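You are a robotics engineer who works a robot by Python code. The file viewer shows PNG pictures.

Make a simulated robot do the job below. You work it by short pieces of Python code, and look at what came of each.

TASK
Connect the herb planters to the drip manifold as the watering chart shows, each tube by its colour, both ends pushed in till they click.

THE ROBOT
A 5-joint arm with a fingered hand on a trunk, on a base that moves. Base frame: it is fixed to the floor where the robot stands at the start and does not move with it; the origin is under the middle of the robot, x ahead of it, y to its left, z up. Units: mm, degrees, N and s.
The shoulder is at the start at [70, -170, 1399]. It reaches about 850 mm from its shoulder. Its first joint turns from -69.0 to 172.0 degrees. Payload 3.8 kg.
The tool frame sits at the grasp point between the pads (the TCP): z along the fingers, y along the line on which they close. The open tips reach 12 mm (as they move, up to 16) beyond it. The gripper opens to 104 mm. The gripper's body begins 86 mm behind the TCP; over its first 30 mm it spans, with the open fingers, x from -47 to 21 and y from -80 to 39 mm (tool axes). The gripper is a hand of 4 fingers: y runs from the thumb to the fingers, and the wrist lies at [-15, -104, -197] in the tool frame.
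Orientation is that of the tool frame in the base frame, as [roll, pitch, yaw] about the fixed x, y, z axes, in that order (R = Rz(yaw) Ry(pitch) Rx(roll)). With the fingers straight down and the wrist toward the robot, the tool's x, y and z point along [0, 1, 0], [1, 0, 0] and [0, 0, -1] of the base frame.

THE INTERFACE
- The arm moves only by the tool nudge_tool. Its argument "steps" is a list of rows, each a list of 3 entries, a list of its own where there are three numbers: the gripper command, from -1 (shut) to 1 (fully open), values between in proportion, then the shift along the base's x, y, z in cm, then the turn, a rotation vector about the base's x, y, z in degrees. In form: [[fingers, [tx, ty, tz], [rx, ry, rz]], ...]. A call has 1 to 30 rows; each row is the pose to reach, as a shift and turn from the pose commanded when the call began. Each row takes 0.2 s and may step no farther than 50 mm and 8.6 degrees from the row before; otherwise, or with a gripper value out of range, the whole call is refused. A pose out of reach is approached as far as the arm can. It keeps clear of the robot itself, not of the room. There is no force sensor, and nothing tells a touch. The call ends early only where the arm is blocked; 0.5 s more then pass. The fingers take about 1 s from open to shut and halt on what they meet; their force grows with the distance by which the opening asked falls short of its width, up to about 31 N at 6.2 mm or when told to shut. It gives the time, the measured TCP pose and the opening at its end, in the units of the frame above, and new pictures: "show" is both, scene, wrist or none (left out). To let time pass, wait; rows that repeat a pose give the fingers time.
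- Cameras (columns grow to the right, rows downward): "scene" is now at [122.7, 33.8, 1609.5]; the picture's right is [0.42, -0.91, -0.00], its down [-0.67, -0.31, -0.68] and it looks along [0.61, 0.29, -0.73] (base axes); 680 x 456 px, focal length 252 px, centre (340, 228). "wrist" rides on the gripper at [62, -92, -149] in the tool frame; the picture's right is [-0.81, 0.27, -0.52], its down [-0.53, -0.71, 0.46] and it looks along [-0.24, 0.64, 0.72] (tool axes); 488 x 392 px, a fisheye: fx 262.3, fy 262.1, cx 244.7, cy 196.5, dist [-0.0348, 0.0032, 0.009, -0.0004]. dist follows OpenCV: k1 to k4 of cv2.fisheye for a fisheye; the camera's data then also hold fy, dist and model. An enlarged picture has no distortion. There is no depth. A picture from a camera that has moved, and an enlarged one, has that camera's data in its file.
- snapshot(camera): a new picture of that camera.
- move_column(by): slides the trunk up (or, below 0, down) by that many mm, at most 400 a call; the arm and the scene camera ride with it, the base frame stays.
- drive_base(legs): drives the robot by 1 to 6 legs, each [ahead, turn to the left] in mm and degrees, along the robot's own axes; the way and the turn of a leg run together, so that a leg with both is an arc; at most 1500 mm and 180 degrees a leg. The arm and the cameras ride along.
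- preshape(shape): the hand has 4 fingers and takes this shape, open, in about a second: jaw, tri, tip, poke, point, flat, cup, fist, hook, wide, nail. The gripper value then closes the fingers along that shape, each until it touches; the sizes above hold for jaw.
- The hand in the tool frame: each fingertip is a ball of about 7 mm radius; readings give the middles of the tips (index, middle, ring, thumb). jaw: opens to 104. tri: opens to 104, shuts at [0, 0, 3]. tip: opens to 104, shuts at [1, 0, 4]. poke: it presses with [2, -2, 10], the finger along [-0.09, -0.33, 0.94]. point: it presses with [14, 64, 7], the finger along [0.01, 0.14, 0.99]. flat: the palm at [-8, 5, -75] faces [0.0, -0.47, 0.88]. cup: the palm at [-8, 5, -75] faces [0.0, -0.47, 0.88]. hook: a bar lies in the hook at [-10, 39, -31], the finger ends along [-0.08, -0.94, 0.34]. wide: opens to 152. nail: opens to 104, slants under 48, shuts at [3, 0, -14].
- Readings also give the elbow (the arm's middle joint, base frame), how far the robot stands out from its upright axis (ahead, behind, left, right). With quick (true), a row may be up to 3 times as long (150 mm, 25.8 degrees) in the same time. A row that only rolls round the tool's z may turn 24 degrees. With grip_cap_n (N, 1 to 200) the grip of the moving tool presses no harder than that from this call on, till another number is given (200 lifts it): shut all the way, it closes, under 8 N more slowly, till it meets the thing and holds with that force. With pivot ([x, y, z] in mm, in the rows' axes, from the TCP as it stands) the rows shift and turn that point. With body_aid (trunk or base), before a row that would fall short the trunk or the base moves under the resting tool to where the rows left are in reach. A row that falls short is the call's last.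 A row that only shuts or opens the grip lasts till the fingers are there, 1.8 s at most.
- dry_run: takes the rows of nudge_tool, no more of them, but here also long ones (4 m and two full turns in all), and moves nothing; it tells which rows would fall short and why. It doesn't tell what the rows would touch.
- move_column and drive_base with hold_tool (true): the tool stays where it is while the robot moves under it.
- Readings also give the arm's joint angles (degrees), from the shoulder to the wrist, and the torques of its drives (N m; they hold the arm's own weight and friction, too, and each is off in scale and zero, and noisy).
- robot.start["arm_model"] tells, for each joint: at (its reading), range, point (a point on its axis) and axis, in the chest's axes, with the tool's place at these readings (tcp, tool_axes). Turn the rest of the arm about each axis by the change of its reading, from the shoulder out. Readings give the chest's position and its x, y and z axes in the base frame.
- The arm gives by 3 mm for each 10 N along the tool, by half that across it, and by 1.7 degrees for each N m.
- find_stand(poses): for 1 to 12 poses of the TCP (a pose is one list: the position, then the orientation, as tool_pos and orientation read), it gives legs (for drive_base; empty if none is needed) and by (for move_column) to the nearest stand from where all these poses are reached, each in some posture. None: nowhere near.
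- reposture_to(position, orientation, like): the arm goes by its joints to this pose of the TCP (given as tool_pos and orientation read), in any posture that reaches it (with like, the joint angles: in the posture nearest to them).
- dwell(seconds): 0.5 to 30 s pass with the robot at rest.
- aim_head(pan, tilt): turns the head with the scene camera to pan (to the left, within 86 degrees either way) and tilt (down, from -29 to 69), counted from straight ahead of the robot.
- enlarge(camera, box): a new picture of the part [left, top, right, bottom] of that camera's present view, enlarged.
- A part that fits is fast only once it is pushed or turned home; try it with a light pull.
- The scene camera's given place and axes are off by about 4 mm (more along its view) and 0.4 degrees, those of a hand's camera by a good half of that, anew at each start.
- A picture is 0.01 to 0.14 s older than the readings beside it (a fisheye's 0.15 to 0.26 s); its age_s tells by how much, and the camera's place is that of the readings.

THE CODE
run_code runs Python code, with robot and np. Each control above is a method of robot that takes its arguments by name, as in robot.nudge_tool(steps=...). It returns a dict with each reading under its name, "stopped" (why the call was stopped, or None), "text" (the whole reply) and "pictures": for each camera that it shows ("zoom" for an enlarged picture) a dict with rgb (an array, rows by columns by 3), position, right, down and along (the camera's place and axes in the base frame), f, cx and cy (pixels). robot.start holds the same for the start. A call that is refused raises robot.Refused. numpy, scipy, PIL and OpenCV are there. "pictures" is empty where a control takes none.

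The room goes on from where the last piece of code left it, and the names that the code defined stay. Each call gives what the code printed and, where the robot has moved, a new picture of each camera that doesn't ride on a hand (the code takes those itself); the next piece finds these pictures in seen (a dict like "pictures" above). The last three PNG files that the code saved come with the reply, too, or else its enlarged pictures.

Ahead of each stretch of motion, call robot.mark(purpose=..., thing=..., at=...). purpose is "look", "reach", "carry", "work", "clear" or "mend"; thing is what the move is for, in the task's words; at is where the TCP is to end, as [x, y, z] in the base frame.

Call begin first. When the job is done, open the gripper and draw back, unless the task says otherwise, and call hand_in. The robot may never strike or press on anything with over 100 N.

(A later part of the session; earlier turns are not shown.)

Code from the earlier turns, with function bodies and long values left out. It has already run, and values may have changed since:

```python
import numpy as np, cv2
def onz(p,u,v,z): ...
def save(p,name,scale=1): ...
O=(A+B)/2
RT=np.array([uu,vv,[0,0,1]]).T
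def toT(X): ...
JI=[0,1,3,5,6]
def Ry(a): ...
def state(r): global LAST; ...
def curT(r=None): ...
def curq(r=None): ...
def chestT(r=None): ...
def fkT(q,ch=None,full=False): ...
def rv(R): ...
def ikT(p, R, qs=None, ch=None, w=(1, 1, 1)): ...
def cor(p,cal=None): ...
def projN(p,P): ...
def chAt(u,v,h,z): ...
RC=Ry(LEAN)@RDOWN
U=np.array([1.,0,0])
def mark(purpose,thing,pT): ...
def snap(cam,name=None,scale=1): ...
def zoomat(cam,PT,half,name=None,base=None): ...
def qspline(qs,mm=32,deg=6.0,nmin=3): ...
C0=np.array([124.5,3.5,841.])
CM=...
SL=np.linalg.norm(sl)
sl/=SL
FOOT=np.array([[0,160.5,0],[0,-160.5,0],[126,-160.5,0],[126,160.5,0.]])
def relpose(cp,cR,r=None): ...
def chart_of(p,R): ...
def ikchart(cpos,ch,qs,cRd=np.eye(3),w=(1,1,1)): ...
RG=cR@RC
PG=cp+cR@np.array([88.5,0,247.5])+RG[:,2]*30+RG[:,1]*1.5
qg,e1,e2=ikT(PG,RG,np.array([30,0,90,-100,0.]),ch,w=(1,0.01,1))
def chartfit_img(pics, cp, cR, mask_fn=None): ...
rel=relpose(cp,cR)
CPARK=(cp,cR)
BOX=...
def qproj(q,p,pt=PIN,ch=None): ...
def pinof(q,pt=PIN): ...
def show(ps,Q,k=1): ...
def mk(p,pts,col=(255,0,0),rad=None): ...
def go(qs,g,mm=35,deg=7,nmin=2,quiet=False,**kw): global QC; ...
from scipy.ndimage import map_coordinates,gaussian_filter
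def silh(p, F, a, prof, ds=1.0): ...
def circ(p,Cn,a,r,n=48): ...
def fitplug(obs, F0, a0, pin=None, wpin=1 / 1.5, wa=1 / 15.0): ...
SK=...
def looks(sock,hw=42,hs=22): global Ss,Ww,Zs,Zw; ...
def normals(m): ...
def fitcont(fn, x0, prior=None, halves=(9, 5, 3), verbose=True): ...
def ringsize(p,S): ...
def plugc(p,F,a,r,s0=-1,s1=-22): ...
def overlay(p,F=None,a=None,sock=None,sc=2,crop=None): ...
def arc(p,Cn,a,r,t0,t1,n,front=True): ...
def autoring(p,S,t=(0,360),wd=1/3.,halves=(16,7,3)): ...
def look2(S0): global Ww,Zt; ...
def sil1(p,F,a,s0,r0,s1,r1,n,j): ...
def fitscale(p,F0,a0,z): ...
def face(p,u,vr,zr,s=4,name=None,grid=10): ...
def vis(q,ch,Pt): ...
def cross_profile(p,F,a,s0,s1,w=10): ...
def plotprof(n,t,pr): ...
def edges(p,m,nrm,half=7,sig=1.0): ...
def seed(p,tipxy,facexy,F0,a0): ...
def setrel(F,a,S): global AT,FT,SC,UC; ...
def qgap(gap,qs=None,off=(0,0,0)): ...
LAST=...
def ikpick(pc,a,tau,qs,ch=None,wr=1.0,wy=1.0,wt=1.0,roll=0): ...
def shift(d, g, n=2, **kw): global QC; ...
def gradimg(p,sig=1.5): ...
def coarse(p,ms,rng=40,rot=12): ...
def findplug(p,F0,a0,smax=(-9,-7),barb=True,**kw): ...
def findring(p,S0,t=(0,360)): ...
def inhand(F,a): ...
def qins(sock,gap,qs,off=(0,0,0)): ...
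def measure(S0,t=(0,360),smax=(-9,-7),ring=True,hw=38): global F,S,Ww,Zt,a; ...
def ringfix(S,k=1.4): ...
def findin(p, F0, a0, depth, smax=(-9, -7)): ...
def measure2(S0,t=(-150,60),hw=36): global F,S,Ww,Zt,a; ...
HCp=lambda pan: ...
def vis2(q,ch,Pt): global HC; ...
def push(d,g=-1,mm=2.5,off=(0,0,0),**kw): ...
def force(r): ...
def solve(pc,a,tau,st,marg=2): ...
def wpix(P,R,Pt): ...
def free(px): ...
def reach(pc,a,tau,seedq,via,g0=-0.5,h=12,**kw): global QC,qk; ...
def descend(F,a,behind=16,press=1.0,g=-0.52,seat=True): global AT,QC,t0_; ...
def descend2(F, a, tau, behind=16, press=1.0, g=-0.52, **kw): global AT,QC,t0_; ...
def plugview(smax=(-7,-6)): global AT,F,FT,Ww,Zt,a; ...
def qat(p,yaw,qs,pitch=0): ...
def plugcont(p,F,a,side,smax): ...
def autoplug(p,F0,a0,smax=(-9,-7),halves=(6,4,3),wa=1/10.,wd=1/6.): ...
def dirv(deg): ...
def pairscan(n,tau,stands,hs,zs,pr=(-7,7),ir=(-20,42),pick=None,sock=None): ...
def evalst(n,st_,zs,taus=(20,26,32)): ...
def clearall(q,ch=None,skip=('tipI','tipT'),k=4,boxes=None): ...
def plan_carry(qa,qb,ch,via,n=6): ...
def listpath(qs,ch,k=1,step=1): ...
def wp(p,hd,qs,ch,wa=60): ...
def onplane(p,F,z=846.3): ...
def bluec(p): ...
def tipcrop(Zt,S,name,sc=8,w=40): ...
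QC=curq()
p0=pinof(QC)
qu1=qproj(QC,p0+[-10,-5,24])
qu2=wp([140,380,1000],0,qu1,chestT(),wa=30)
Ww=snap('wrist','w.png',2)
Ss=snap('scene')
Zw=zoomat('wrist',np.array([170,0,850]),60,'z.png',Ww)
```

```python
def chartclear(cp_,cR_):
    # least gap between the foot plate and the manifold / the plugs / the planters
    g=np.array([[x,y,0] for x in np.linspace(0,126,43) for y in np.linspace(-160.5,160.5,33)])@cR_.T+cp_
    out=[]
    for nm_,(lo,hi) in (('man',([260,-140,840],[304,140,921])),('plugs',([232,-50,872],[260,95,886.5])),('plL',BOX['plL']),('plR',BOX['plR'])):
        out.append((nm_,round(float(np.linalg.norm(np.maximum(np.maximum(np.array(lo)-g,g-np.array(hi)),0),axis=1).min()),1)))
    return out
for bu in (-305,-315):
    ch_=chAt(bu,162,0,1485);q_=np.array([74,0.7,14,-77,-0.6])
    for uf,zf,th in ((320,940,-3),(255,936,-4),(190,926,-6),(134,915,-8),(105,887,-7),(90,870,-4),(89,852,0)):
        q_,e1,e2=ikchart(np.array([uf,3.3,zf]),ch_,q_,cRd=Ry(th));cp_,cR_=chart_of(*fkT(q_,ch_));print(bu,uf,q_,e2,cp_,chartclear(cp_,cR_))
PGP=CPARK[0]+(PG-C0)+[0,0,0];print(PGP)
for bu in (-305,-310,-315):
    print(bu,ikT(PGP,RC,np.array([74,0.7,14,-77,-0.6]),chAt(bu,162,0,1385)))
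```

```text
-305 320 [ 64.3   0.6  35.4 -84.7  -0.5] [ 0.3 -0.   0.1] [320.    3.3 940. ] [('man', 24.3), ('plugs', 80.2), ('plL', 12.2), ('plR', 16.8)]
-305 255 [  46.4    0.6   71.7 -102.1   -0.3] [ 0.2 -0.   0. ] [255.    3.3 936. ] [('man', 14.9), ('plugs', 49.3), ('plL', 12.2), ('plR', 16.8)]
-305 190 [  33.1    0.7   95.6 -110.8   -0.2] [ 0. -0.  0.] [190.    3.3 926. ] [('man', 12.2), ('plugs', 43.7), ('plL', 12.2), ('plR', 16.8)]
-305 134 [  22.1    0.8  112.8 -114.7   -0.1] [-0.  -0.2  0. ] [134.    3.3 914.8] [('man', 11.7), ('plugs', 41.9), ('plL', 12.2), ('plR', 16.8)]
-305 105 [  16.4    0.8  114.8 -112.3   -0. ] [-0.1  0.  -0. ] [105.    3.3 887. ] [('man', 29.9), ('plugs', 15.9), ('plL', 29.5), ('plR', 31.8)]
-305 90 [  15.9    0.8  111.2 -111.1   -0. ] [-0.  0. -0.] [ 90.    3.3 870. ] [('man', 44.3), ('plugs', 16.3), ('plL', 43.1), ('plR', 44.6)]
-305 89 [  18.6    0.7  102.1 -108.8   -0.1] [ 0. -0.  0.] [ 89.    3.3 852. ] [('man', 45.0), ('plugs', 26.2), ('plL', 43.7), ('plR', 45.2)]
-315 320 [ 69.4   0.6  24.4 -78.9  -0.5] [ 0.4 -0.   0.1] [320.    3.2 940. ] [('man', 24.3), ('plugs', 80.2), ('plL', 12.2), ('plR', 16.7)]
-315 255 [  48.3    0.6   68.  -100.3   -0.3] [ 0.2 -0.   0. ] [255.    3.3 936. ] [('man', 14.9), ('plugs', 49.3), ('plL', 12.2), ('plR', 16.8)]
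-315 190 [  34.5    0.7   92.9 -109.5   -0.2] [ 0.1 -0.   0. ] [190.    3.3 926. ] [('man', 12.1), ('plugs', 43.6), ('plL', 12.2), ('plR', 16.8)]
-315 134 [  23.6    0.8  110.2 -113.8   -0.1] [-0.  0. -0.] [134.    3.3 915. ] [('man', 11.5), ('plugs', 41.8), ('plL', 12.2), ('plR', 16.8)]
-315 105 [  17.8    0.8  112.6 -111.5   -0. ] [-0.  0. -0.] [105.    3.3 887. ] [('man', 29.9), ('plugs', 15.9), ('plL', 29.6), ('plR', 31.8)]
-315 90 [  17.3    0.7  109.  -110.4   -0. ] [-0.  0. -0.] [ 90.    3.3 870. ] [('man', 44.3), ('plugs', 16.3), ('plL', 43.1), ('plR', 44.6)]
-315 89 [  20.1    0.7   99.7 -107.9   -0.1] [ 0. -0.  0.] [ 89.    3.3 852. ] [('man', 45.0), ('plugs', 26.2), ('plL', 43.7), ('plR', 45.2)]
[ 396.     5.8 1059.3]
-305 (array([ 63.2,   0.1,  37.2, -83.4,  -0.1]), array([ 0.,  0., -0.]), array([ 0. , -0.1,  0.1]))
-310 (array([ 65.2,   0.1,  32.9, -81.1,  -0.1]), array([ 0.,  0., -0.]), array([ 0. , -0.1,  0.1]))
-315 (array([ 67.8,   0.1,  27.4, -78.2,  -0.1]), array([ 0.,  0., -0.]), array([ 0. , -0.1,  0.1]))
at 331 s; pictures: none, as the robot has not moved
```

```python
mark('reach','watering chart, to put it back',PGP)
r=robot.preshape(shape='tri');state(r)
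c_,C_=chestT();h0=np.degrees(np.arctan2(C_[1,0],C_[0,0]));L1_=290
p1=c_[:2]-L1_*dirv(h0)[:2];d_=np.array([-312,162])-p1;a_=np.degrees(np.arctan2(d_[1],d_[0]))
legs=[[-L1_,0],[0,round(float(a_-h0),1)],[round(float(np.linalg.norm(d_)),1),0],[0,round(float(0-a_),1)]];print(legs)
r=robot.drive_base(legs=legs);state(r)
robot.dwell(seconds=0.5)
Ww=snap('wrist','w.png',2);Ss=snap('scene');Zs=zoomat('scene',np.array([260,0,920]),80,'s.png',Ss)
print(chestT())
```

```text
stopped None | TCP(T) [144.6 385.6 987.6] rpy(T) [-150.4  -19.7  -14. ] w 94.2 | base [-371.2  398.4] 35.9 chestz 1440.0 q [  -4.9   20.2  116.8 -105.5  144.2] t 331.5
[[-290, 0], [0, -49.1], [302.0, 0], [0, 12.9]]
stopped None | TCP(T) [  93.  -164.8  987.8] rpy(T) [-150.4  -19.7  -51.2] w 100.5 | base [-308.9  161. ] -0.8 chestz 1441.2 q [  -4.8   20.2  116.7 -105.5  144.5] t 338.4
(array([-309.8,  157.8, 1441.2]), array([[ 1.,  0.,  0.],
       [-0.,  1., -0.],
       [-0.,  0.,  1.]]))
at 339 s; pictures: scene, w.png, s.png
```

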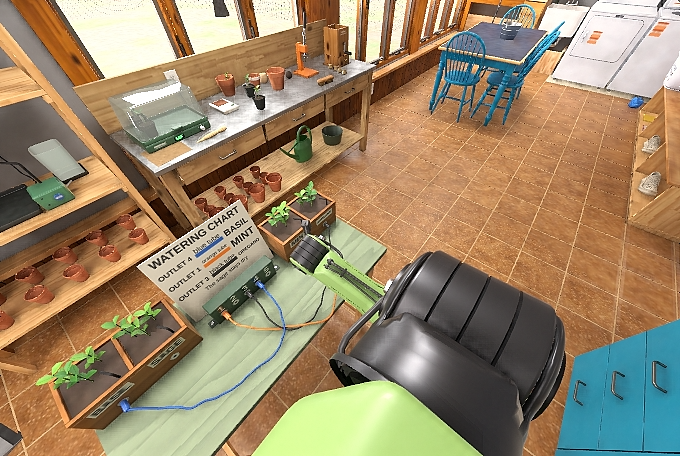

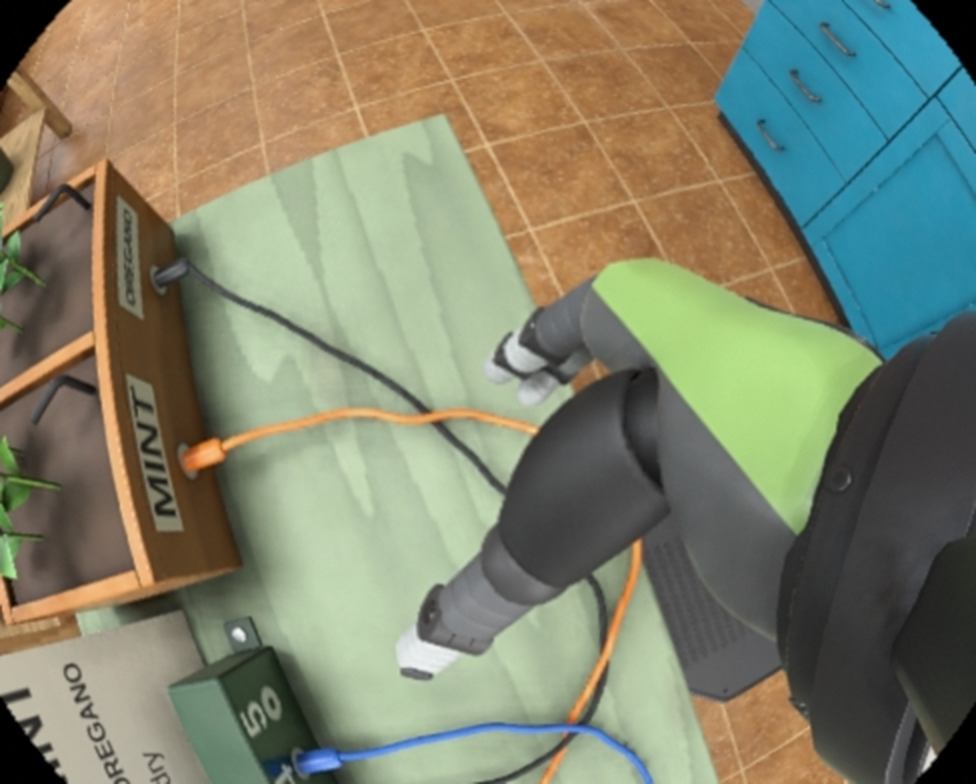

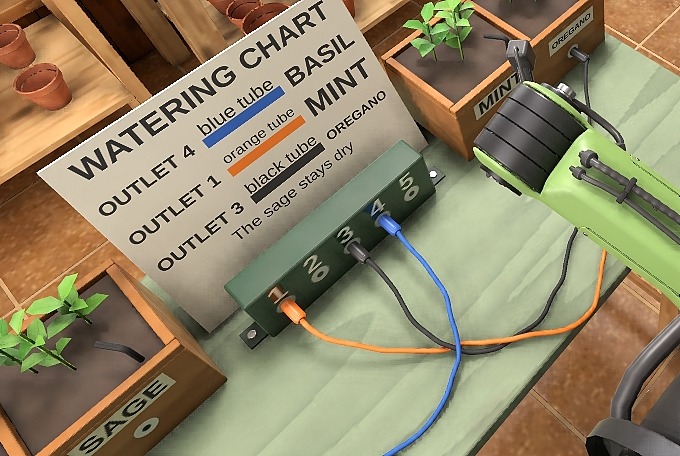

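```python
Za=zoomat('wrist',SK['oreg']-[12,0,0],22,None,Ww);Zb=zoomat('wrist',SK['mint']-[12,0,0],26,None,Ww);Zc=zoomat('wrist',SK['o4']-[12,0,0],26,None,Ww)
save(np.hstack([overlay(Za,SK['oreg'],U,sc=1),overlay(Zb,SK['mint'],U,sc=1),Zc['rgb']]),'a.png')
Zs1=zoomat('scene',np.array([190,10,860]),38,'s.png',Ss)
Zs2=zoomat('scene',SK['basil']-[15,0,0],16,'s2.png',Ss)
cp,cR=chartfit_img([Zs],*CPARK)
```

```text
chart [321.1  -0.  838.    0.    0.3   0. ]
at 339 s; pictures: a.png, s.png, s2.png
```

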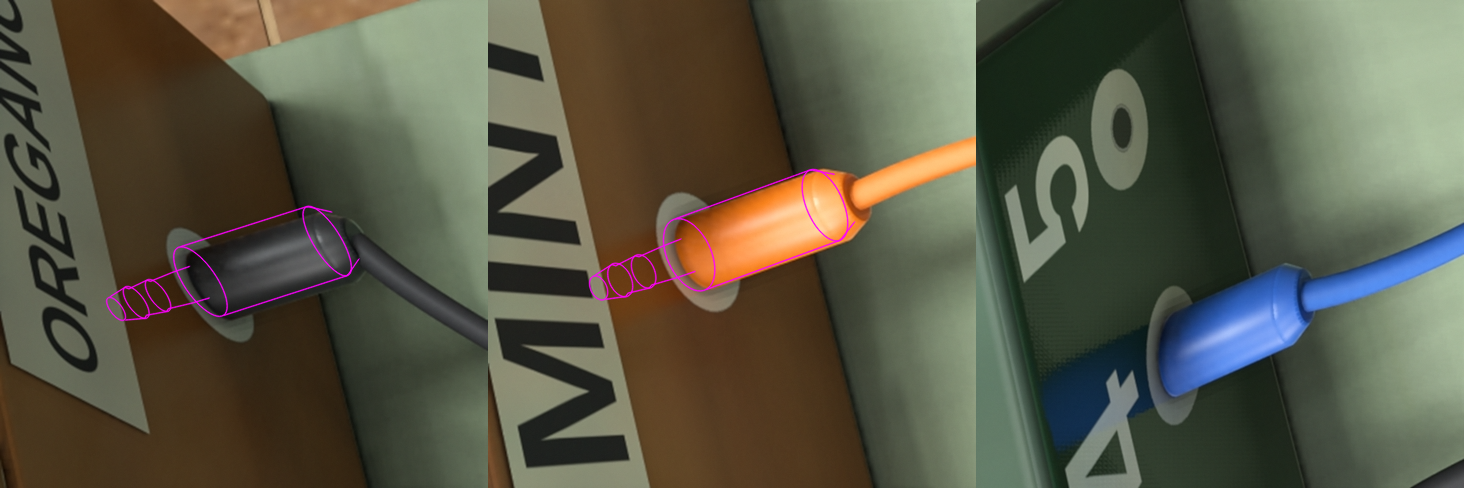

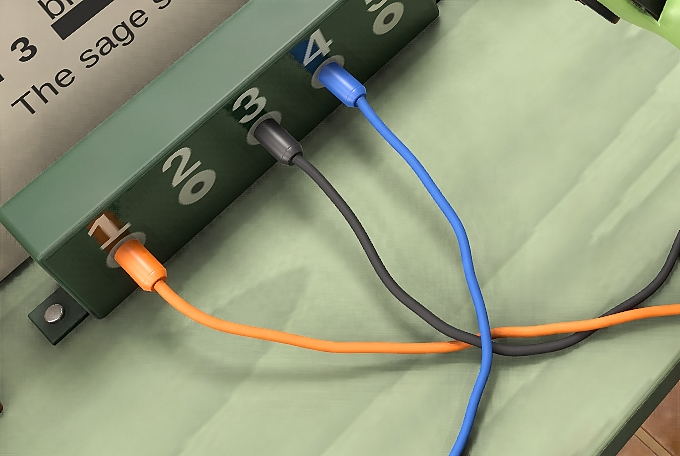

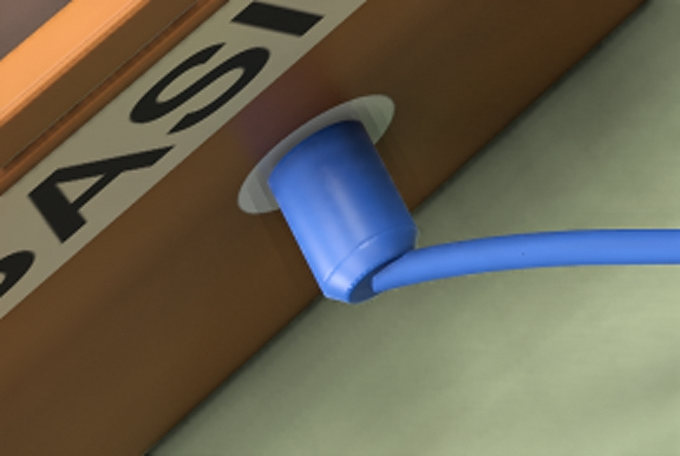

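```python
def trace(p,col):
    im=p['rgb'].astype(int);r_,g_,b_=im[...,0],im[...,1],im[...,2]
    m={'b':(b_>r_+60)&(b_>g_+30),'o':(r_>200)&(r_>b_+110)&(g_<185),'k':(r_<85)&(g_<85)&(b_<90)&(abs(r_-g_)<12)}[col]
    return cv2.distanceTransform(m.astype(np.uint8),cv2.DIST_L2,3)
views=[Zs1,Zw,zoomat('wrist',np.array([160,-10,860]),75,None,Ww)]
for col in 'bko':
    D=[gaussian_filter(trace(p,col),1.0) for p in views]
    o_=[]
    for u_ in range(220,59,-20):
        vs_,zs_=np.meshgrid(np.arange(-100,130,0.75),np.arange(840,890,0.75));P_=np.stack([np.full_like(vs_,u_),vs_,zs_],-1)@RT.T+O
        sc=[]
        for p,d_ in list(zip(views,D))[:2]:
            m=projN(cor(p),P_);sc.append(map_coordinates(d_,[m[...,1],m[...,0]],order=1))
        s_=sc[0]*sc[1];i=np.unravel_index(np.argmax(s_),s_.shape);o_.append((u_,round(vs_[i]),round(zs_[i]),round(float(s_[i]),1)))
    print(col,o_)
```

```text
b [(220, -42, 877, 23.4), (200, -40, 874, 23.0), (180, -38, 871, 21.2), (160, -35, 867, 21.2), (140, -30, 863, 21.1), (120, -18, 861, 18.3), (100, -8, 856, 18.7), (80, 10, 850, 17.5), (60, 44, 844, 0.0)]
k [(220, 19, 890, 15.9), (200, -1, 870, 3.1), (180, 2, 866, 3.6), (160, 8, 862, 6.2), (140, 10, 858, 5.4), (120, 8, 854, 5.8), (100, 4, 849, 12.7), (80, -2, 849, 9.4), (60, -28, 840, 11.7)]
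o [(220, 88, 874, 20.7), (200, 83, 869, 21.0), (180, 72, 866, 17.3), (160, 60, 860, 18.7), (140, 45, 854, 13.7), (120, 28, 850, 12.6), (100, 7, 844, 0.0), (80, -16, 848, 9.8), (60, -36, 849, 12.1)]
at 339 s; pictures: 752_zoom.png
```

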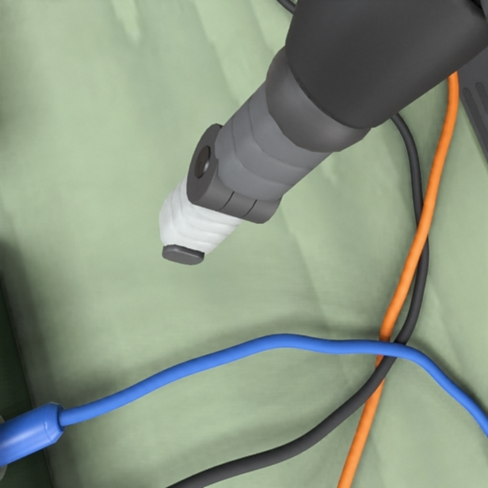

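```python
c_,C_=chestT();chG=(np.r_[c_[:2],1385.],C_)
PGP=np.array([396.5,4.5,1059.3])
qg,e1,e2=ikT(PGP,RC,np.array([65,0,33,-81,0.]),chG);print(qg,e2)
qp,e1,e2=ikT(PGP+[6,0,20],RC,qg,chG);print(qp,e2)
QC=curq()
qm=qproj((QC+qp)/2,np.array([250,-70,1125.]),np.zeros(3))
ps,Q=qspline([QC,qm,qp],mm=40,deg=8)
TIPS=np.array([[6,40,3],[-11,40,4],[0,-40,2],[-28,30,-30.]])
for p_,q_ in zip(ps,Q):
    tp=TIPS@p_[1].T+p_[0];print(np.round(p_[0]),q_,'lowest tip',np.round(tp[np.argmin(tp[:,2])]),'front',np.round(tp[np.argmax(tp[:,0])]))
```

```text
[ 66.5  -0.9  30.1 -79.7  -0.1] [ 0.   0.3 -0.2]
[ 70.1  -0.9  26.6 -79.7  -0.1] [ 0.   0.3 -0.2]
[ 102. -158.  994.] [  -3.1   19.7  116.7 -106.8  140.2] lowest tip [  76. -178.  969.] front [ 125. -130. 1011.]
[ 111. -151. 1002.] [  -1.1   19.   116.5 -108.3  135. ] lowest tip [  86. -174.  977.] front [ 132. -121. 1018.]
[ 122. -144. 1010.] [   1.4   18.3  116.1 -109.7  129.1] lowest tip [  98. -168.  986.] front [ 140. -112. 1026.]
[ 134. -135. 1020.] [   4.1   17.4  115.4 -111.1  122.5] lowest tip [ 112. -162.  996.] front [ 149. -102. 1035.]
[ 148. -126. 1031.] [   7.2   16.5  114.5 -112.2  115.3] lowest tip [ 129. -155. 1008.] front [ 160.  -91. 1046.]
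[ 163. -117. 1043.] [  10.5   15.5  113.2 -113.2  107.6] lowest tip [ 147. -148. 1020.] front [ 171.  -81. 1058.]
[ 179. -108. 1056.] [  14.1   14.5  111.7 -113.9   99.7] lowest tip [ 167. -141. 1034.] front [ 183. -144. 1039.]
[ 196.  -98. 1071.] [  17.9   13.3  109.8 -114.3   91.5] lowest tip [ 188. -133. 1049.] front [ 204. -134. 1054.]
[ 214.  -89. 1087.] [  21.8   12.2  107.6 -114.6   83.2] lowest tip [ 210. -124. 1065.] front [ 227. -123. 1070.]
[ 231.  -80. 1104.] [  25.9   11.   105.1 -114.7   74.9] lowest tip [ 233. -116. 1083.] front [ 249. -112. 1088.]
[ 249.  -71. 1123.] [  30.1    9.8  102.4 -114.7   66.7] lowest tip [ 255. -106. 1103.] front [ 271. -101. 1108.]
[ 267.  -62. 1141.] [  34.4    8.6   98.9 -114.2   58.6] lowest tip [ 278.  -97. 1121.] front [ 293.  -90. 1126.]
[ 287.  -55. 1153.] [  38.7    7.4   93.7 -112.5   50.7] lowest tip [ 303.  -89. 1134.] front [ 316.  -79. 1138.]
[ 308.  -49. 1160.] [  43.     6.3   87.1 -109.9   43.1] lowest tip [ 328.  -80. 1142.] front [ 340.  -69. 1146.]
[ 329.  -42. 1164.] [  47.2    5.1   79.6 -106.6   35.8] lowest tip [ 353.  -71. 1146.] front [ 363.  -58. 1149.]
[ 349.  -35. 1164.] [  51.2    4.    71.3 -102.7   29. ] lowest tip [ 376.  -62. 1146.] front [ 385.  -48. 1149.]
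[ 366.  -28. 1161.] [ 55.1   3.   62.8 -98.5  22.6] lowest tip [ 395.  -52. 1143.] front [ 403.  -37. 1146.]
[ 380.  -21. 1156.] [ 58.8   2.   54.3 -94.2  16.8] lowest tip [ 411.  -41. 1139.] front [ 417.  -26. 1141.]
[ 390.  -13. 1151.] [ 62.2   1.1  46.1 -90.   11.6] lowest tip [ 423.  -31. 1133.] front [ 427.  -15. 1135.]
[ 397.   -7. 1145.] [ 65.2   0.3  38.7 -86.1   7. ] lowest tip [ 431.  -22. 1128.] front [ 434.   -5. 1129.]
[ 401.   -0. 1140.] [ 67.9  -0.3  32.1 -82.6   3.1] lowest tip [ 436.  -13. 1122.] front [ 438.    4. 1124.]
[ 403.    4. 1135.] [ 70.1  -0.9  26.6 -79.7  -0.1] lowest tip [ 439.   -6. 1118.] front [ 441.  -24. 1153.]
at 339 s; pictures: none, as the robot has not moved
```

```python
r=go([qm,qp],lambda n:list(np.linspace(0.9,0.15,n)),mm=40,deg=8,quiet=True)
robot.dwell(seconds=0.5)
Ww=snap('wrist','w.png',2)
cp,cR=chartfit_img([Ww],*CPARK)
print(chestT()[0],LAST['fingertips'])
```

```text
stopped None | TCP(T) [ 402.7    4.6 1135.4] rpy(T) [-160.1   -0.3   90.3] w 59.0 | base [-308.9  161. ] -0.9 chestz 1441.6 q [ 70.   -0.9  26.8 -79.8  -0.2] t 343.8
  off aim [ 0.2  0.1 -0.1] [-0.  -0.1  0.2] torques [19.57, 0.12, 5.61, 0.3, 0.12]
chart [320.1   2.5 839.4  -0.    0.3   0.1]
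[-310.6  159.3 1441.6] [[9.1, 36.5, 4.0], [-9.3, 36.7, 3.6], [-25.1, -7.1, -55.2], [-0.4, -37.2, 3.0]]
at 344 s; pictures: scene, w.png
```

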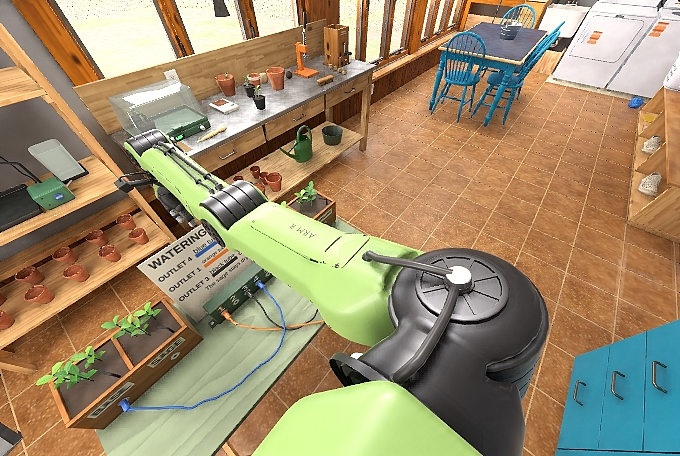

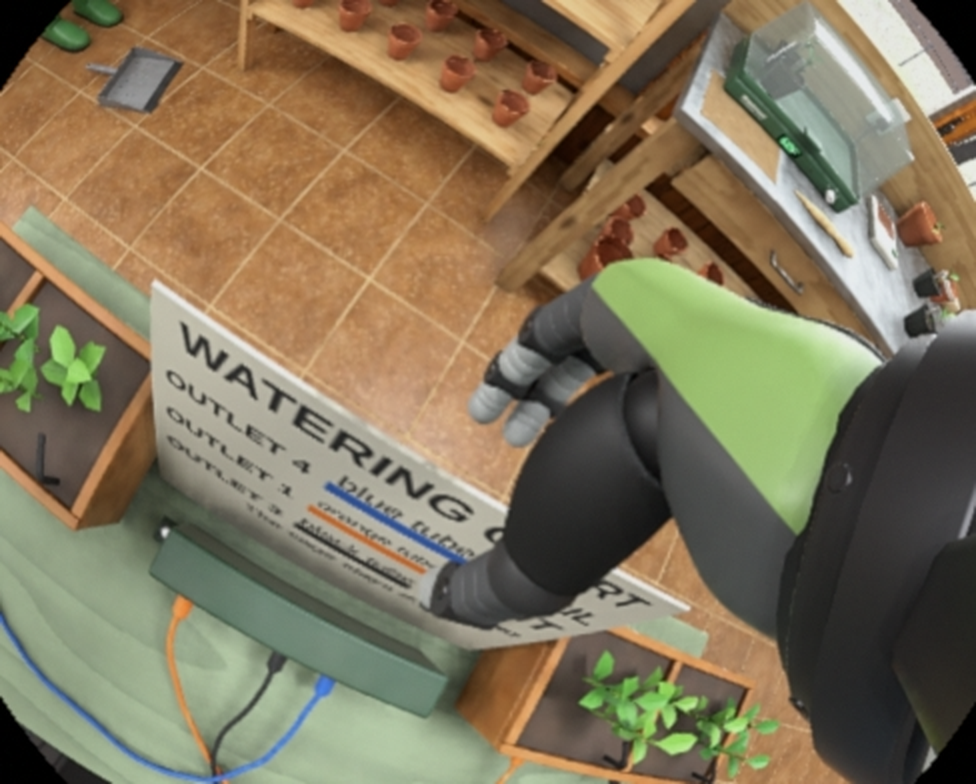

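```python
CP2=(np.array([320.0,2.7,840.0]),np.eye(3))
PGP=CP2[0]+(SL-30)*sl+np.array([0.94,0,-0.342])*1.2;print(PGP)
r=robot.move_column(by=-56);state(r)
QC=curq();P,R=curT();Pc,Rc=fkT(QC)
qg,e1,e2=ikT(PGP+(Pc-P),RC,QC);print(qg,e2)
r=go([qg],-0.3,mm=8,deg=3,quiet=True)
r=robot.nudge_tool(steps=[[-1,[0,0,0],[0,0,0]]],grip_cap_n=14);state(r)
robot.dwell(seconds=0.5)
Ww=snap('wrist','w.png',2);cp,cR=chartfit_img([Ww],*CP2);print(LAST['fingertips'])
```

```text
[ 399.5    2.7 1058.8]
stopped None | TCP(T) [ 402.     3.6 1079.4] rpy(T) [-160.1   -0.3   90.2] w 59.3 | base [-308.9  161. ] -0.9 chestz 1386.4 q [ 69.8  -0.9  27.2 -80.   -0.1] t 345.5
[ 68.4  -0.8  26.1 -77.5  -0.2] [ 0.   0.2 -0.2]
stopped None | TCP(T) [ 398.3    3.5 1059.9] rpy(T) [-160.1   -0.2   90.1] w 35.6 | base [-308.9  161. ] -0.9 chestz 1386.4 q [ 68.2  -0.8  26.4 -77.5  -0.3] t 346.8
  off aim [-0.8  0.7 -0.8] [-0.  -0.1  0.1] torques [19.03, 1.44, 4.6, 0.21, 0.04]
stopped None | TCP(T) [ 398.     4.1 1058.2] rpy(T) [-160.1   -0.4   90.1] w 0.0 | base [-309.  161.] -0.9 chestz 1386.4 q [ 68.3  -0.9  25.9 -77.3  -0.1] t 349.3
chart [317.1   2.4 841.4  -0.    0.3   0.9]
[[9.9, 4.4, 4.2], [-9.8, 4.5, 2.6], [-24.6, -5.9, -62.4], [-0.1, -8.4, 3.2]]
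at 350 s; pictures: scene, w.png
```

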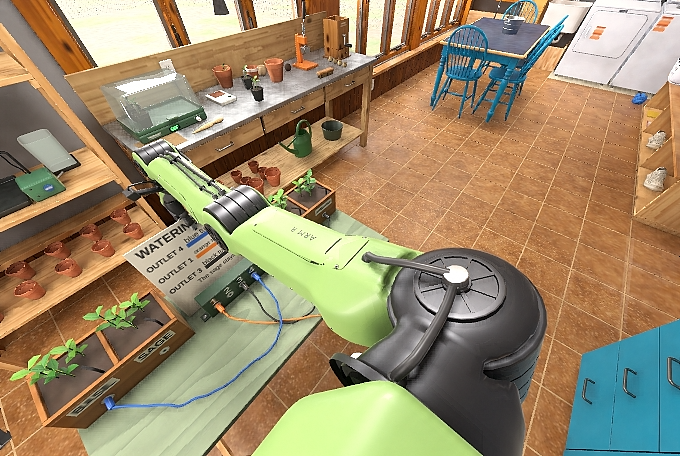

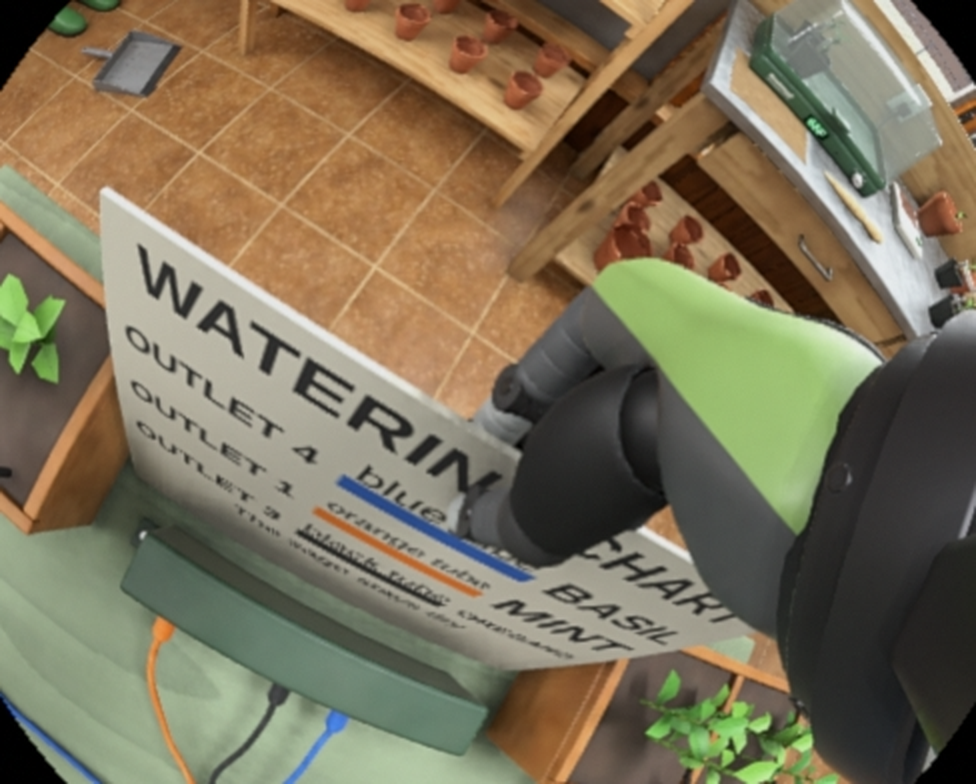

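```python
mark('carry','watering chart, back to its place',np.array([170,3,1075.]))
rel=relpose(cp,cR);print(rel[0],rv(RC@rel[1]))
r=robot.move_column(by=15);state(r)
robot.dwell(seconds=0.7)
Ww=snap('wrist');cp,cR=chartfit_img([Ww],*chart_of(*curT()));rel0=rel;rel=relpose(cp,cR);print(rel[0],rv(RC@rel[1]))
if abs(rel[0][2]-rel0[0][2])<3:
    r=robot.move_column(by=84);state(r)
    robot.dwell(seconds=0.7)
    Ww=snap('wrist','w.png',2);cp,cR=chartfit_img([Ww],*chart_of(*curT()));rel=relpose(cp,cR);print(rel[0],rv(RC@rel[1]),LAST['fingertips'],chartclear(cp,cR))
```

```text
[ -3.   -2.3 231.4] [-0.4  0.4  0.7]
stopped None | TCP(T) [ 398.2    4.9 1072.9] rpy(T) [-160.1   -0.4   90.1] w 0.0 | base [-308.9  161. ] -0.9 chestz 1397.6 q [ 68.   -0.9  27.5 -78.4  -0.1] t 350.7
chart [334.2   7.4 848.8   2.   -4.1   4.3]
[  1.   16.2 232.5] [ 1.6 -3.9  4.2]
stopped None | TCP(T) [ 399.3    4.6 1156. ] rpy(T) [-160.    -0.2   90.1] w 0.0 | base [-308.9  161. ] -0.9 chestz 1482.9 q [ 68.1  -0.9  26.6 -77.7  -0.1] t 353.0
chart [334.    6.1 935.1   1.9  -4.3   5.3]
[  0.9  14.2 229.9] [ 1.7 -4.2  5.2] [[10.1, 2.5, 4.3], [-8.4, 5.0, 2.7], [-25.1, -4.0, -64.1], [0.3, -9.3, 3.5]] [('man', 25.4), ('plugs', 83.3), ('plL', 2.6), ('plR', 20.4)]
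at 354 s; pictures: scene, w.png
```

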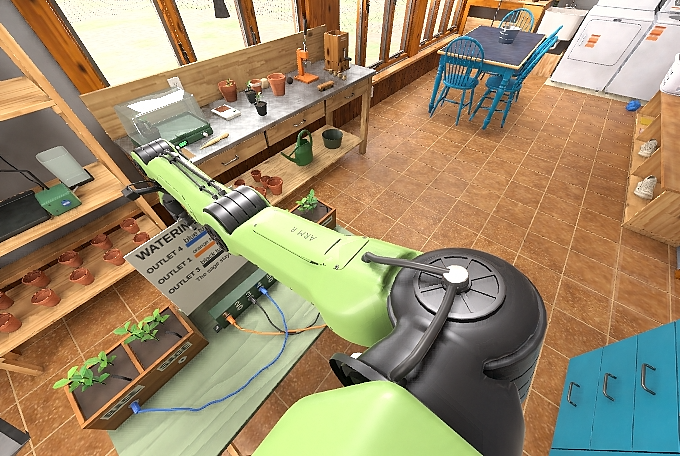

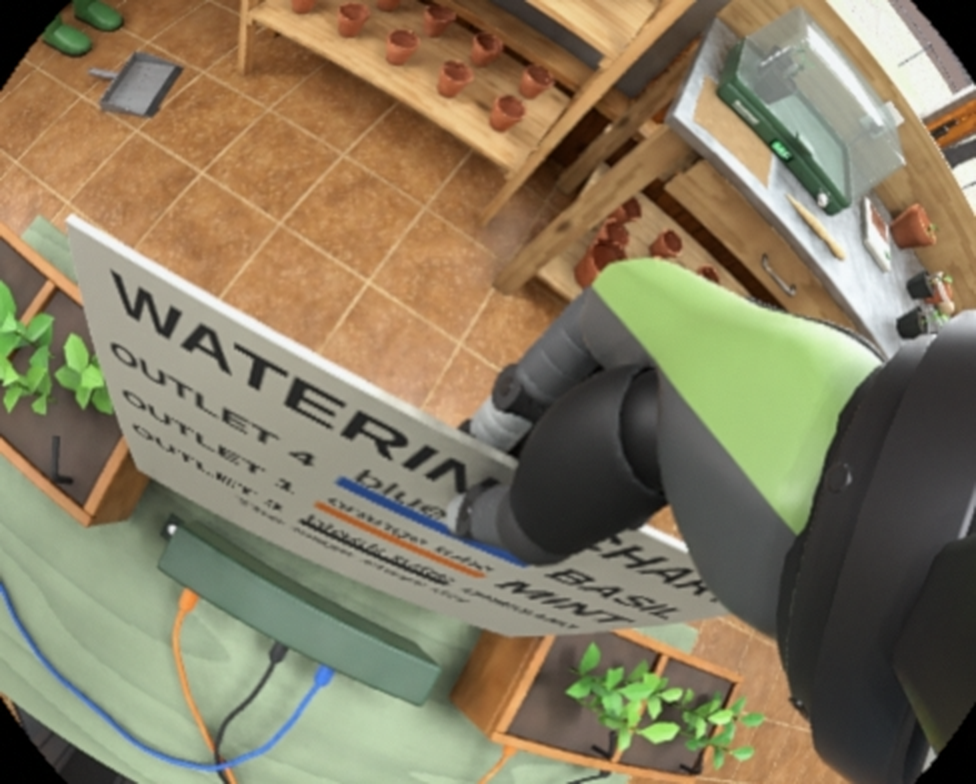

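```python
print(chestT()[0]);q_=curq();QC=q_.copy();cq=[]
for uf,zf,th in ((325,941,-4),(255,939,-4),(190,929,-6),(134,917,-8),(106,890,-7),(93,874,-4)):
    q_,e1,e2=ikchart(np.array([uf,2.0,zf]),chestT(),q_,cRd=Ry(th),w=(0.5,1,1));cq.append(q_);cp_,cR_=chart_of(*fkT(q_));print(uf,q_,e2,cp_,chartclear(cp_,cR_))
ps,Q=qspline([QC]+cq,mm=14,deg=3)
for p_ in ps[::2]:
    cp_,cR_=chart_of(*p_);print(np.round(cp_),np.round(rv(cR_),1),chartclear(cp_,cR_))
print(len(ps))
```

```text
[-310.8  157.9 1482.9]
325 [ 64.7   0.3  34.9 -83.    4.1] [ 2.6 -0.   0.1] [325.   2. 941.] [('man', 25.3), ('plugs', 83.5), ('plL', 13.6), ('plR', 15.7)]
255 [  47.3    0.4   70.6 -101.2    4.1] [ 2.5 -0.   0.1] [255.    2.1 939. ] [('man', 12.3), ('plugs', 50.3), ('plL', 13.6), ('plR', 15.6)]
190 [  33.9    0.5   94.8 -110.1    4.2] [ 2.3 -0.   0.1] [190.    2.1 929. ] [('man', 9.7), ('plugs', 44.7), ('plL', 13.6), ('plR', 15.5)]
134 [  23.     0.7  111.7 -114.     4.4] [ 2.1 -0.   0.1] [134.    2.2 917. ] [('man', 8.4), ('plugs', 42.0), ('plL', 13.8), ('plR', 15.4)]
106 [  17.4    0.7  114.  -111.8    4.4] [ 2.1 -0.   0.1] [106.    2.2 890. ] [('man', 28.7), ('plugs', 17.1), ('plL', 29.6), ('plR', 29.9)]
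93 [  17.2    0.7  110.1 -110.7    4.3] [ 2.1 -0.   0.1] [ 93.    2.1 874. ] [('man', 41.1), ('plugs', 13.2), ('plL', 40.9), ('plR', 41.1)]
[332.   5. 937.] [ 2.2 -4.2  3.8] [('man', 27.8), ('plugs', 84.6), ('plL', 5.6), ('plR', 19.0)]
[328.   3. 940.] [ 2.5 -4.1  0.7] [('man', 28.9), ('plugs', 85.6), ('plL', 12.1), ('plR', 16.4)]
[320.   2. 942.] [ 2.6 -3.9  0. ] [('man', 22.0), ('plugs', 80.4), ('plL', 13.8), ('plR', 15.4)]
[304.   2. 943.] [ 2.6 -3.8  0. ] [('man', 15.3), ('plugs', 69.4), ('plL', 14.0), ('plR', 15.2)]
[279.   2. 941.] [ 2.5 -3.7  0. ] [('man', 14.1), ('plugs', 56.0), ('plL', 13.8), ('plR', 15.4)]
[254.   2. 939.] [ 2.5 -4.   0. ] [('man', 12.2), ('plugs', 50.2), ('plL', 13.6), ('plR', 15.6)]
[232.   2. 936.] [ 2.4 -4.6  0. ] [('man', 11.3), ('plugs', 47.4), ('plL', 13.6), ('plR', 15.6)]
[211.   2. 933.] [ 2.4 -5.3  0. ] [('man', 10.6), ('plugs', 46.1), ('plL', 13.6), ('plR', 15.5)]
[190.   2. 929.] [ 2.3 -6.  -0. ] [('man', 9.7), ('plugs', 44.7), ('plL', 13.6), ('plR', 15.5)]
[171.   2. 927.] [ 2.2 -7.3 -0. ] [('man', 12.1), ('plugs', 46.3), ('plL', 13.7), ('plR', 15.4)]
[153.   2. 925.] [ 2.2 -8.3 -0. ] [('man', 14.5), ('plugs', 47.9), ('plL', 13.8), ('plR', 15.4)]
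[131.   2. 915.] [ 2.1 -7.9 -0. ] [('man', 7.3), ('plugs', 40.5), ('plL', 13.8), ('plR', 15.4)]
[111.   2. 898.] [ 2.1 -6.9 -0. ] [('man', 23.5), ('plugs', 24.5), ('plL', 25.1), ('plR', 25.7)]
[106.   2. 890.] [ 2.1 -7.  -0. ] [('man', 28.5), ('plugs', 17.0), ('plL', 29.5), ('plR', 29.8)]
[ 99.   2. 880.] [ 2.1 -5.3 -0. ] [('man', 35.5), ('plugs', 8.3), ('plL', 35.8), ('plR', 36.0)]
30
at 354 s; pictures: none, as the robot has not moved
```

```python
q_=QC.copy();cq=[]
for uf,zf,th in ((325,942,-4),(255,942,-4.5),(190,933,-6.5),(132,919,-9.5),(107,894,-8),(93,877,-5)):
    q_,e1,e2=ikchart(np.array([uf,2.0,zf]),chestT(),q_,cRd=Ry(th),w=(0.5,1,1));cq.append(q_);print(uf,q_,e2)
ps,Q=qspline([QC]+cq,mm=16,deg=3)
mins=np.array([[x[1] for x in chartclear(*chart_of(*p_))] for p_ in ps]);print(mins.min(0),len(ps))
if mins[:,0].min()>9 and mins[:,1].min()>6:
    r=go(cq,-1,mm=16,deg=3,quiet=True)
    robot.dwell(seconds=0.7)
    Ww=snap('wrist','w.png',2);cp,cR=chartfit_img([Ww],*chart_of(*curT()));rel=relpose(cp,cR);print(rel[0],rv(RC@rel[1]),LAST['fingertips'],chartclear(cp,cR))
```

```text
325 [ 64.7   0.3  35.1 -83.1   4.1] [ 2.6 -0.   0.1]
255 [  46.8    0.4   72.2 -101.9    4.1] [ 2.5 -0.   0.1]
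190 [  33.7    0.6   96.1 -110.7    4.3] [ 2.3 -0.   0.1]
132 [  21.4    0.7  115.  -114.2    4.5] [ 2.1 -0.   0.1]
107 [  16.9    0.7  115.9 -112.1    4.4] [ 2.1 -0.   0.1]
93 [  16.4    0.7  112.2 -111.     4.3] [ 2.1 -0.   0.1]
[13.3 11.8  6.  15.2] 27
stopped None | TCP(T) [ 156.8   -5.5 1100. ] rpy(T) [-160.7   -0.8   84.7] w 0.0 | base [-308.9  161. ] -0.9 chestz 1482.9 q [  16.4    0.6  112.4 -111.     4.4] t 359.8
  off aim [1.6 1.3 1.4] [ 0.2 -0.1 -0.1] torques [11.17, 0.47, 5.57, 0.45, 0.08]
chart [ 91.2  -7.1 876.6  -1.7  -3.8  -4.7]
[-10.8  12.2 232.3] [-2.3 -3.1  0.6] [[8.5, 5.4, 4.9], [-10.6, 4.5, 2.6], [-25.1, -4.0, -64.1], [-0.6, -7.3, 2.5]] [('man', 30.2), ('plugs', 6.3), ('plL', 43.1), ('plR', 53.4)]
at 361 s; pictures: scene, w.png
```

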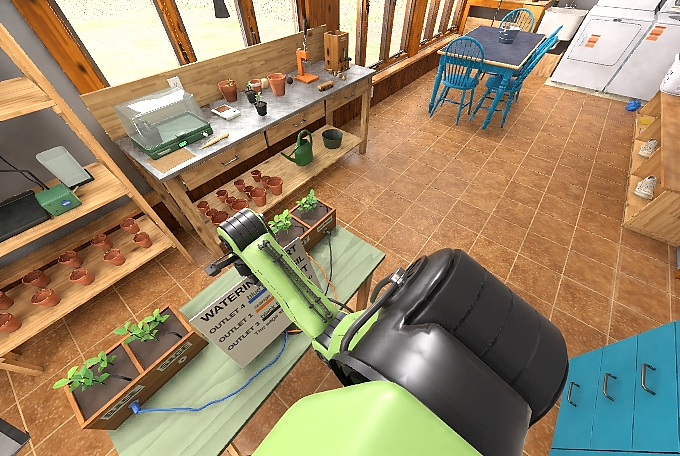

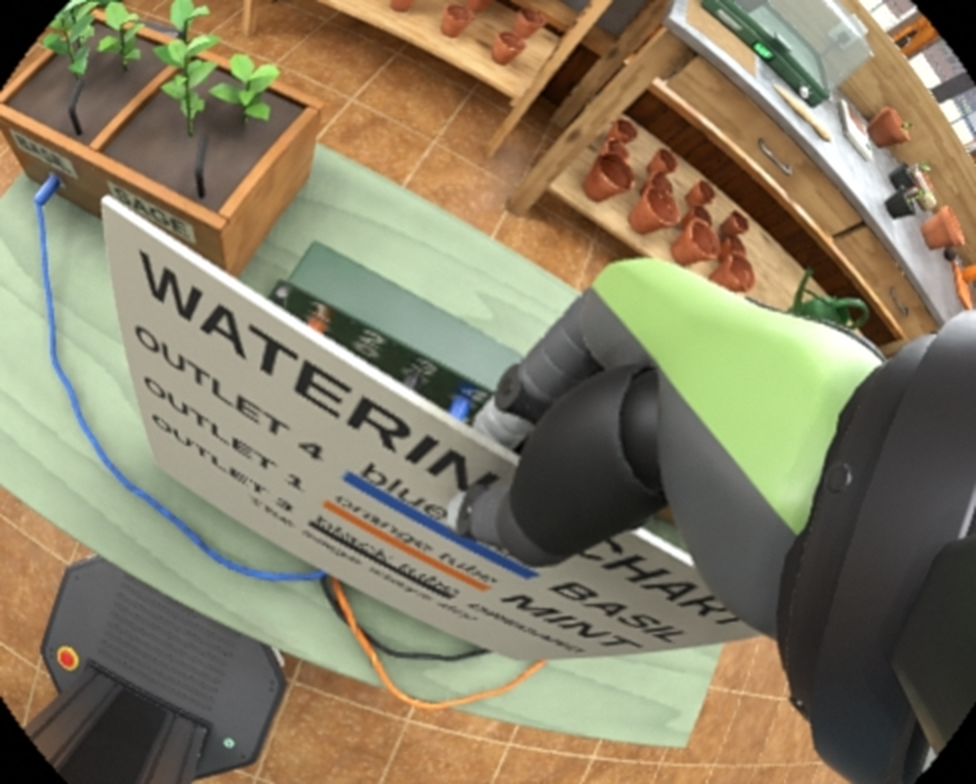

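```python
QC=curq();t0_=np.array(LAST['joint torques'])[JI]
q1_,e1,e2=ikchart(np.array([91,2.5,873.]),chestT(),QC,cRd=Ry(-3),w=(0.3,1,1));print(q1_,e2)
q2_,e1,e2=ikchart(np.array([91,3,859.]),chestT(),q1_,cRd=Ry(-1),w=(0.3,1,1));print(q2_,e2)
r=go([q1_,q2_],-1,mm=5,deg=1.5,quiet=True)
robot.dwell(seconds=0.7)
def chartview():
    global Ww,cp,cR,rel
    Ww=snap('wrist','w.png',2);cp,cR=chartfit_img([Ww],*chart_of(*curT()));rel=relpose(cp,cR);print('rel',rel[0],rv(RC@rel[1]))
    print('  moved from the start:',{n:(np.round(cp+cR@np.array(x)-(np.array([124.5,3.5,840.3])+x)).tolist(),round(float(np.linalg.norm(cp+cR@np.array(x)-(np.array([124.5,3.5,840.3])+x))),1)) for n,x in (('front',[0,0,0]),('foot',[63,0,0]),('com',[51,0,82]),('box',[63,0,124]))})
    print('  foot corners z',np.round((FOOT@cR.T+cp)[:,2],1))
chartview();print('dtorque',np.array(LAST['joint torques'])[JI]-t0_)
Zx=zoomat('wrist',np.array([240,20,879.]),45,'z.png',Ww)
```

```text
[  17.4   -1.3  110.  -110.5    0.1] [-1.1  0.  -0. ]
[  18.4   -1.3  104.9 -108.4    0.2] [-1. -0. -0.]
stopped None | TCP(T) [ 168.5    6.6 1080.4] rpy(T) [-157.9   -1.1   89.6] w 0.0 | base [-309.  161.] -0.9 chestz 1483.0 q [  18.6   -1.2  104.9 -108.7   -0.1] t 363.0
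  off aim [ 1.3 -1.5  1.4] [-0.2 -0.   0.2] torques [10.07, 0.78, 4.1, 0.66, 0.05]
chart [ 84.3   3.3 864.9  -0.5   1.2   1.5]
rel [ -8.    3.  231.2] [-1.6 -0.9  1.8]
  moved from the start: {'front': ([-40.0, -0.0, 25.0], 47.2), 'foot': ([-40.0, 1.0, 23.0], 46.5), 'com': ([-39.0, 2.0, 24.0], 45.2), 'box': ([-38.0, 2.0, 23.0], 44.4)}
  foot corners z [863.6 866.3 863.6 861. ]
dtorque [-1.1  0.3 -1.5  0.2 -0. ]
at 364 s; pictures: scene, w.png, z.png
```

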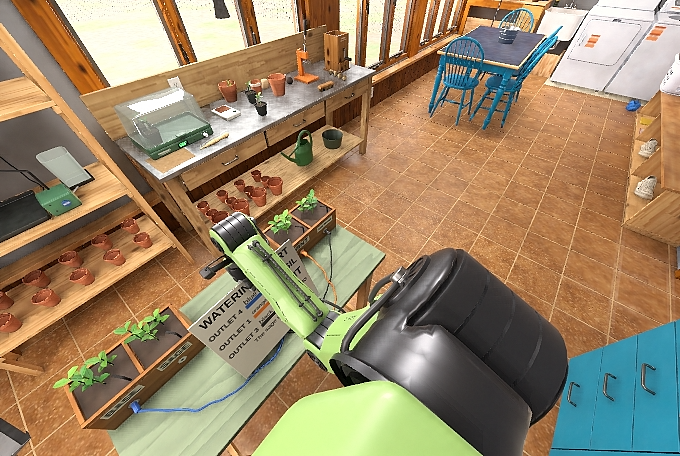

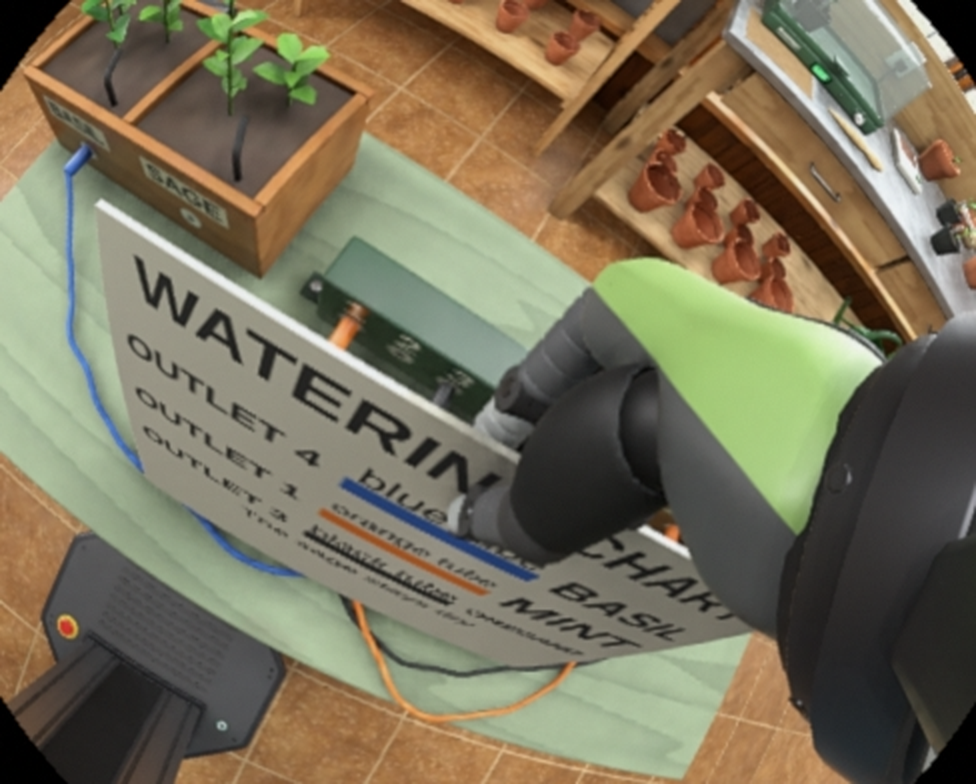

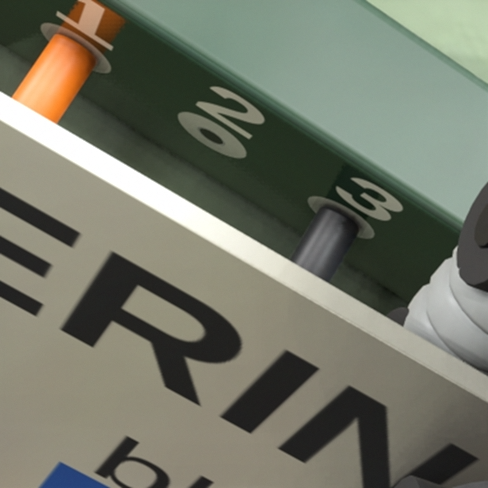

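```python
P,R=fkT(QC);q_,e1,e2=ikT(P+[3,0,-11],R,QC);print(e2)
r=go([q_],-1,mm=3.5,deg=1.5,quiet=True)
robot.dwell(seconds=0.7)
chartview();print('dtorque',np.array(LAST['joint torques'])[JI]-t0_,LAST['fingertips'])
Zx=zoomat('wrist',np.array([240,20,879.]),45,'z.png',Ww)
Ss=snap('scene');Zs=zoomat('scene',np.array([150,100,860]),40,'s.png',Ss)
```

```text
[-0. -0.  0.]
stopped None | TCP(T) [ 170.9    8.1 1071.5] rpy(T) [-157.9   -1.1   89.6] w 0.0 | base [-308.9  161. ] -0.9 chestz 1483.4 q [  18.2   -1.2  103.2 -106.6   -0.1] t 364.8
  off aim [ 0.8 -0.3  3.2] [-0.1 -0.   0.3] torques [9.71, 0.32, 4.04, 0.7, 0.07]
chart [ 79.    3.2 857.4  -0.1   3.    2.5]
rel [ -9.7  -4.6 232.8] [-1.2  1.   2.8]
  moved from the start: {'front': ([-46.0, -0.0, 17.0], 48.6), 'foot': ([-46.0, 2.0, 14.0], 47.8), 'com': ([-41.0, 2.0, 14.0], 43.8), 'box': ([-39.0, 3.0, 14.0], 41.5)}
  foot corners z [857.4 857.4 850.7 850.7]
dtorque [-1.5 -0.1 -1.5  0.2 -0. ] [[9.3, 3.1, 4.3], [-10.3, 4.5, 1.6], [-25.1, -4.0, -64.1], [-1.2, -8.9, 2.9]]
at 366 s; pictures: scene, w.png, z.png, s.png
```

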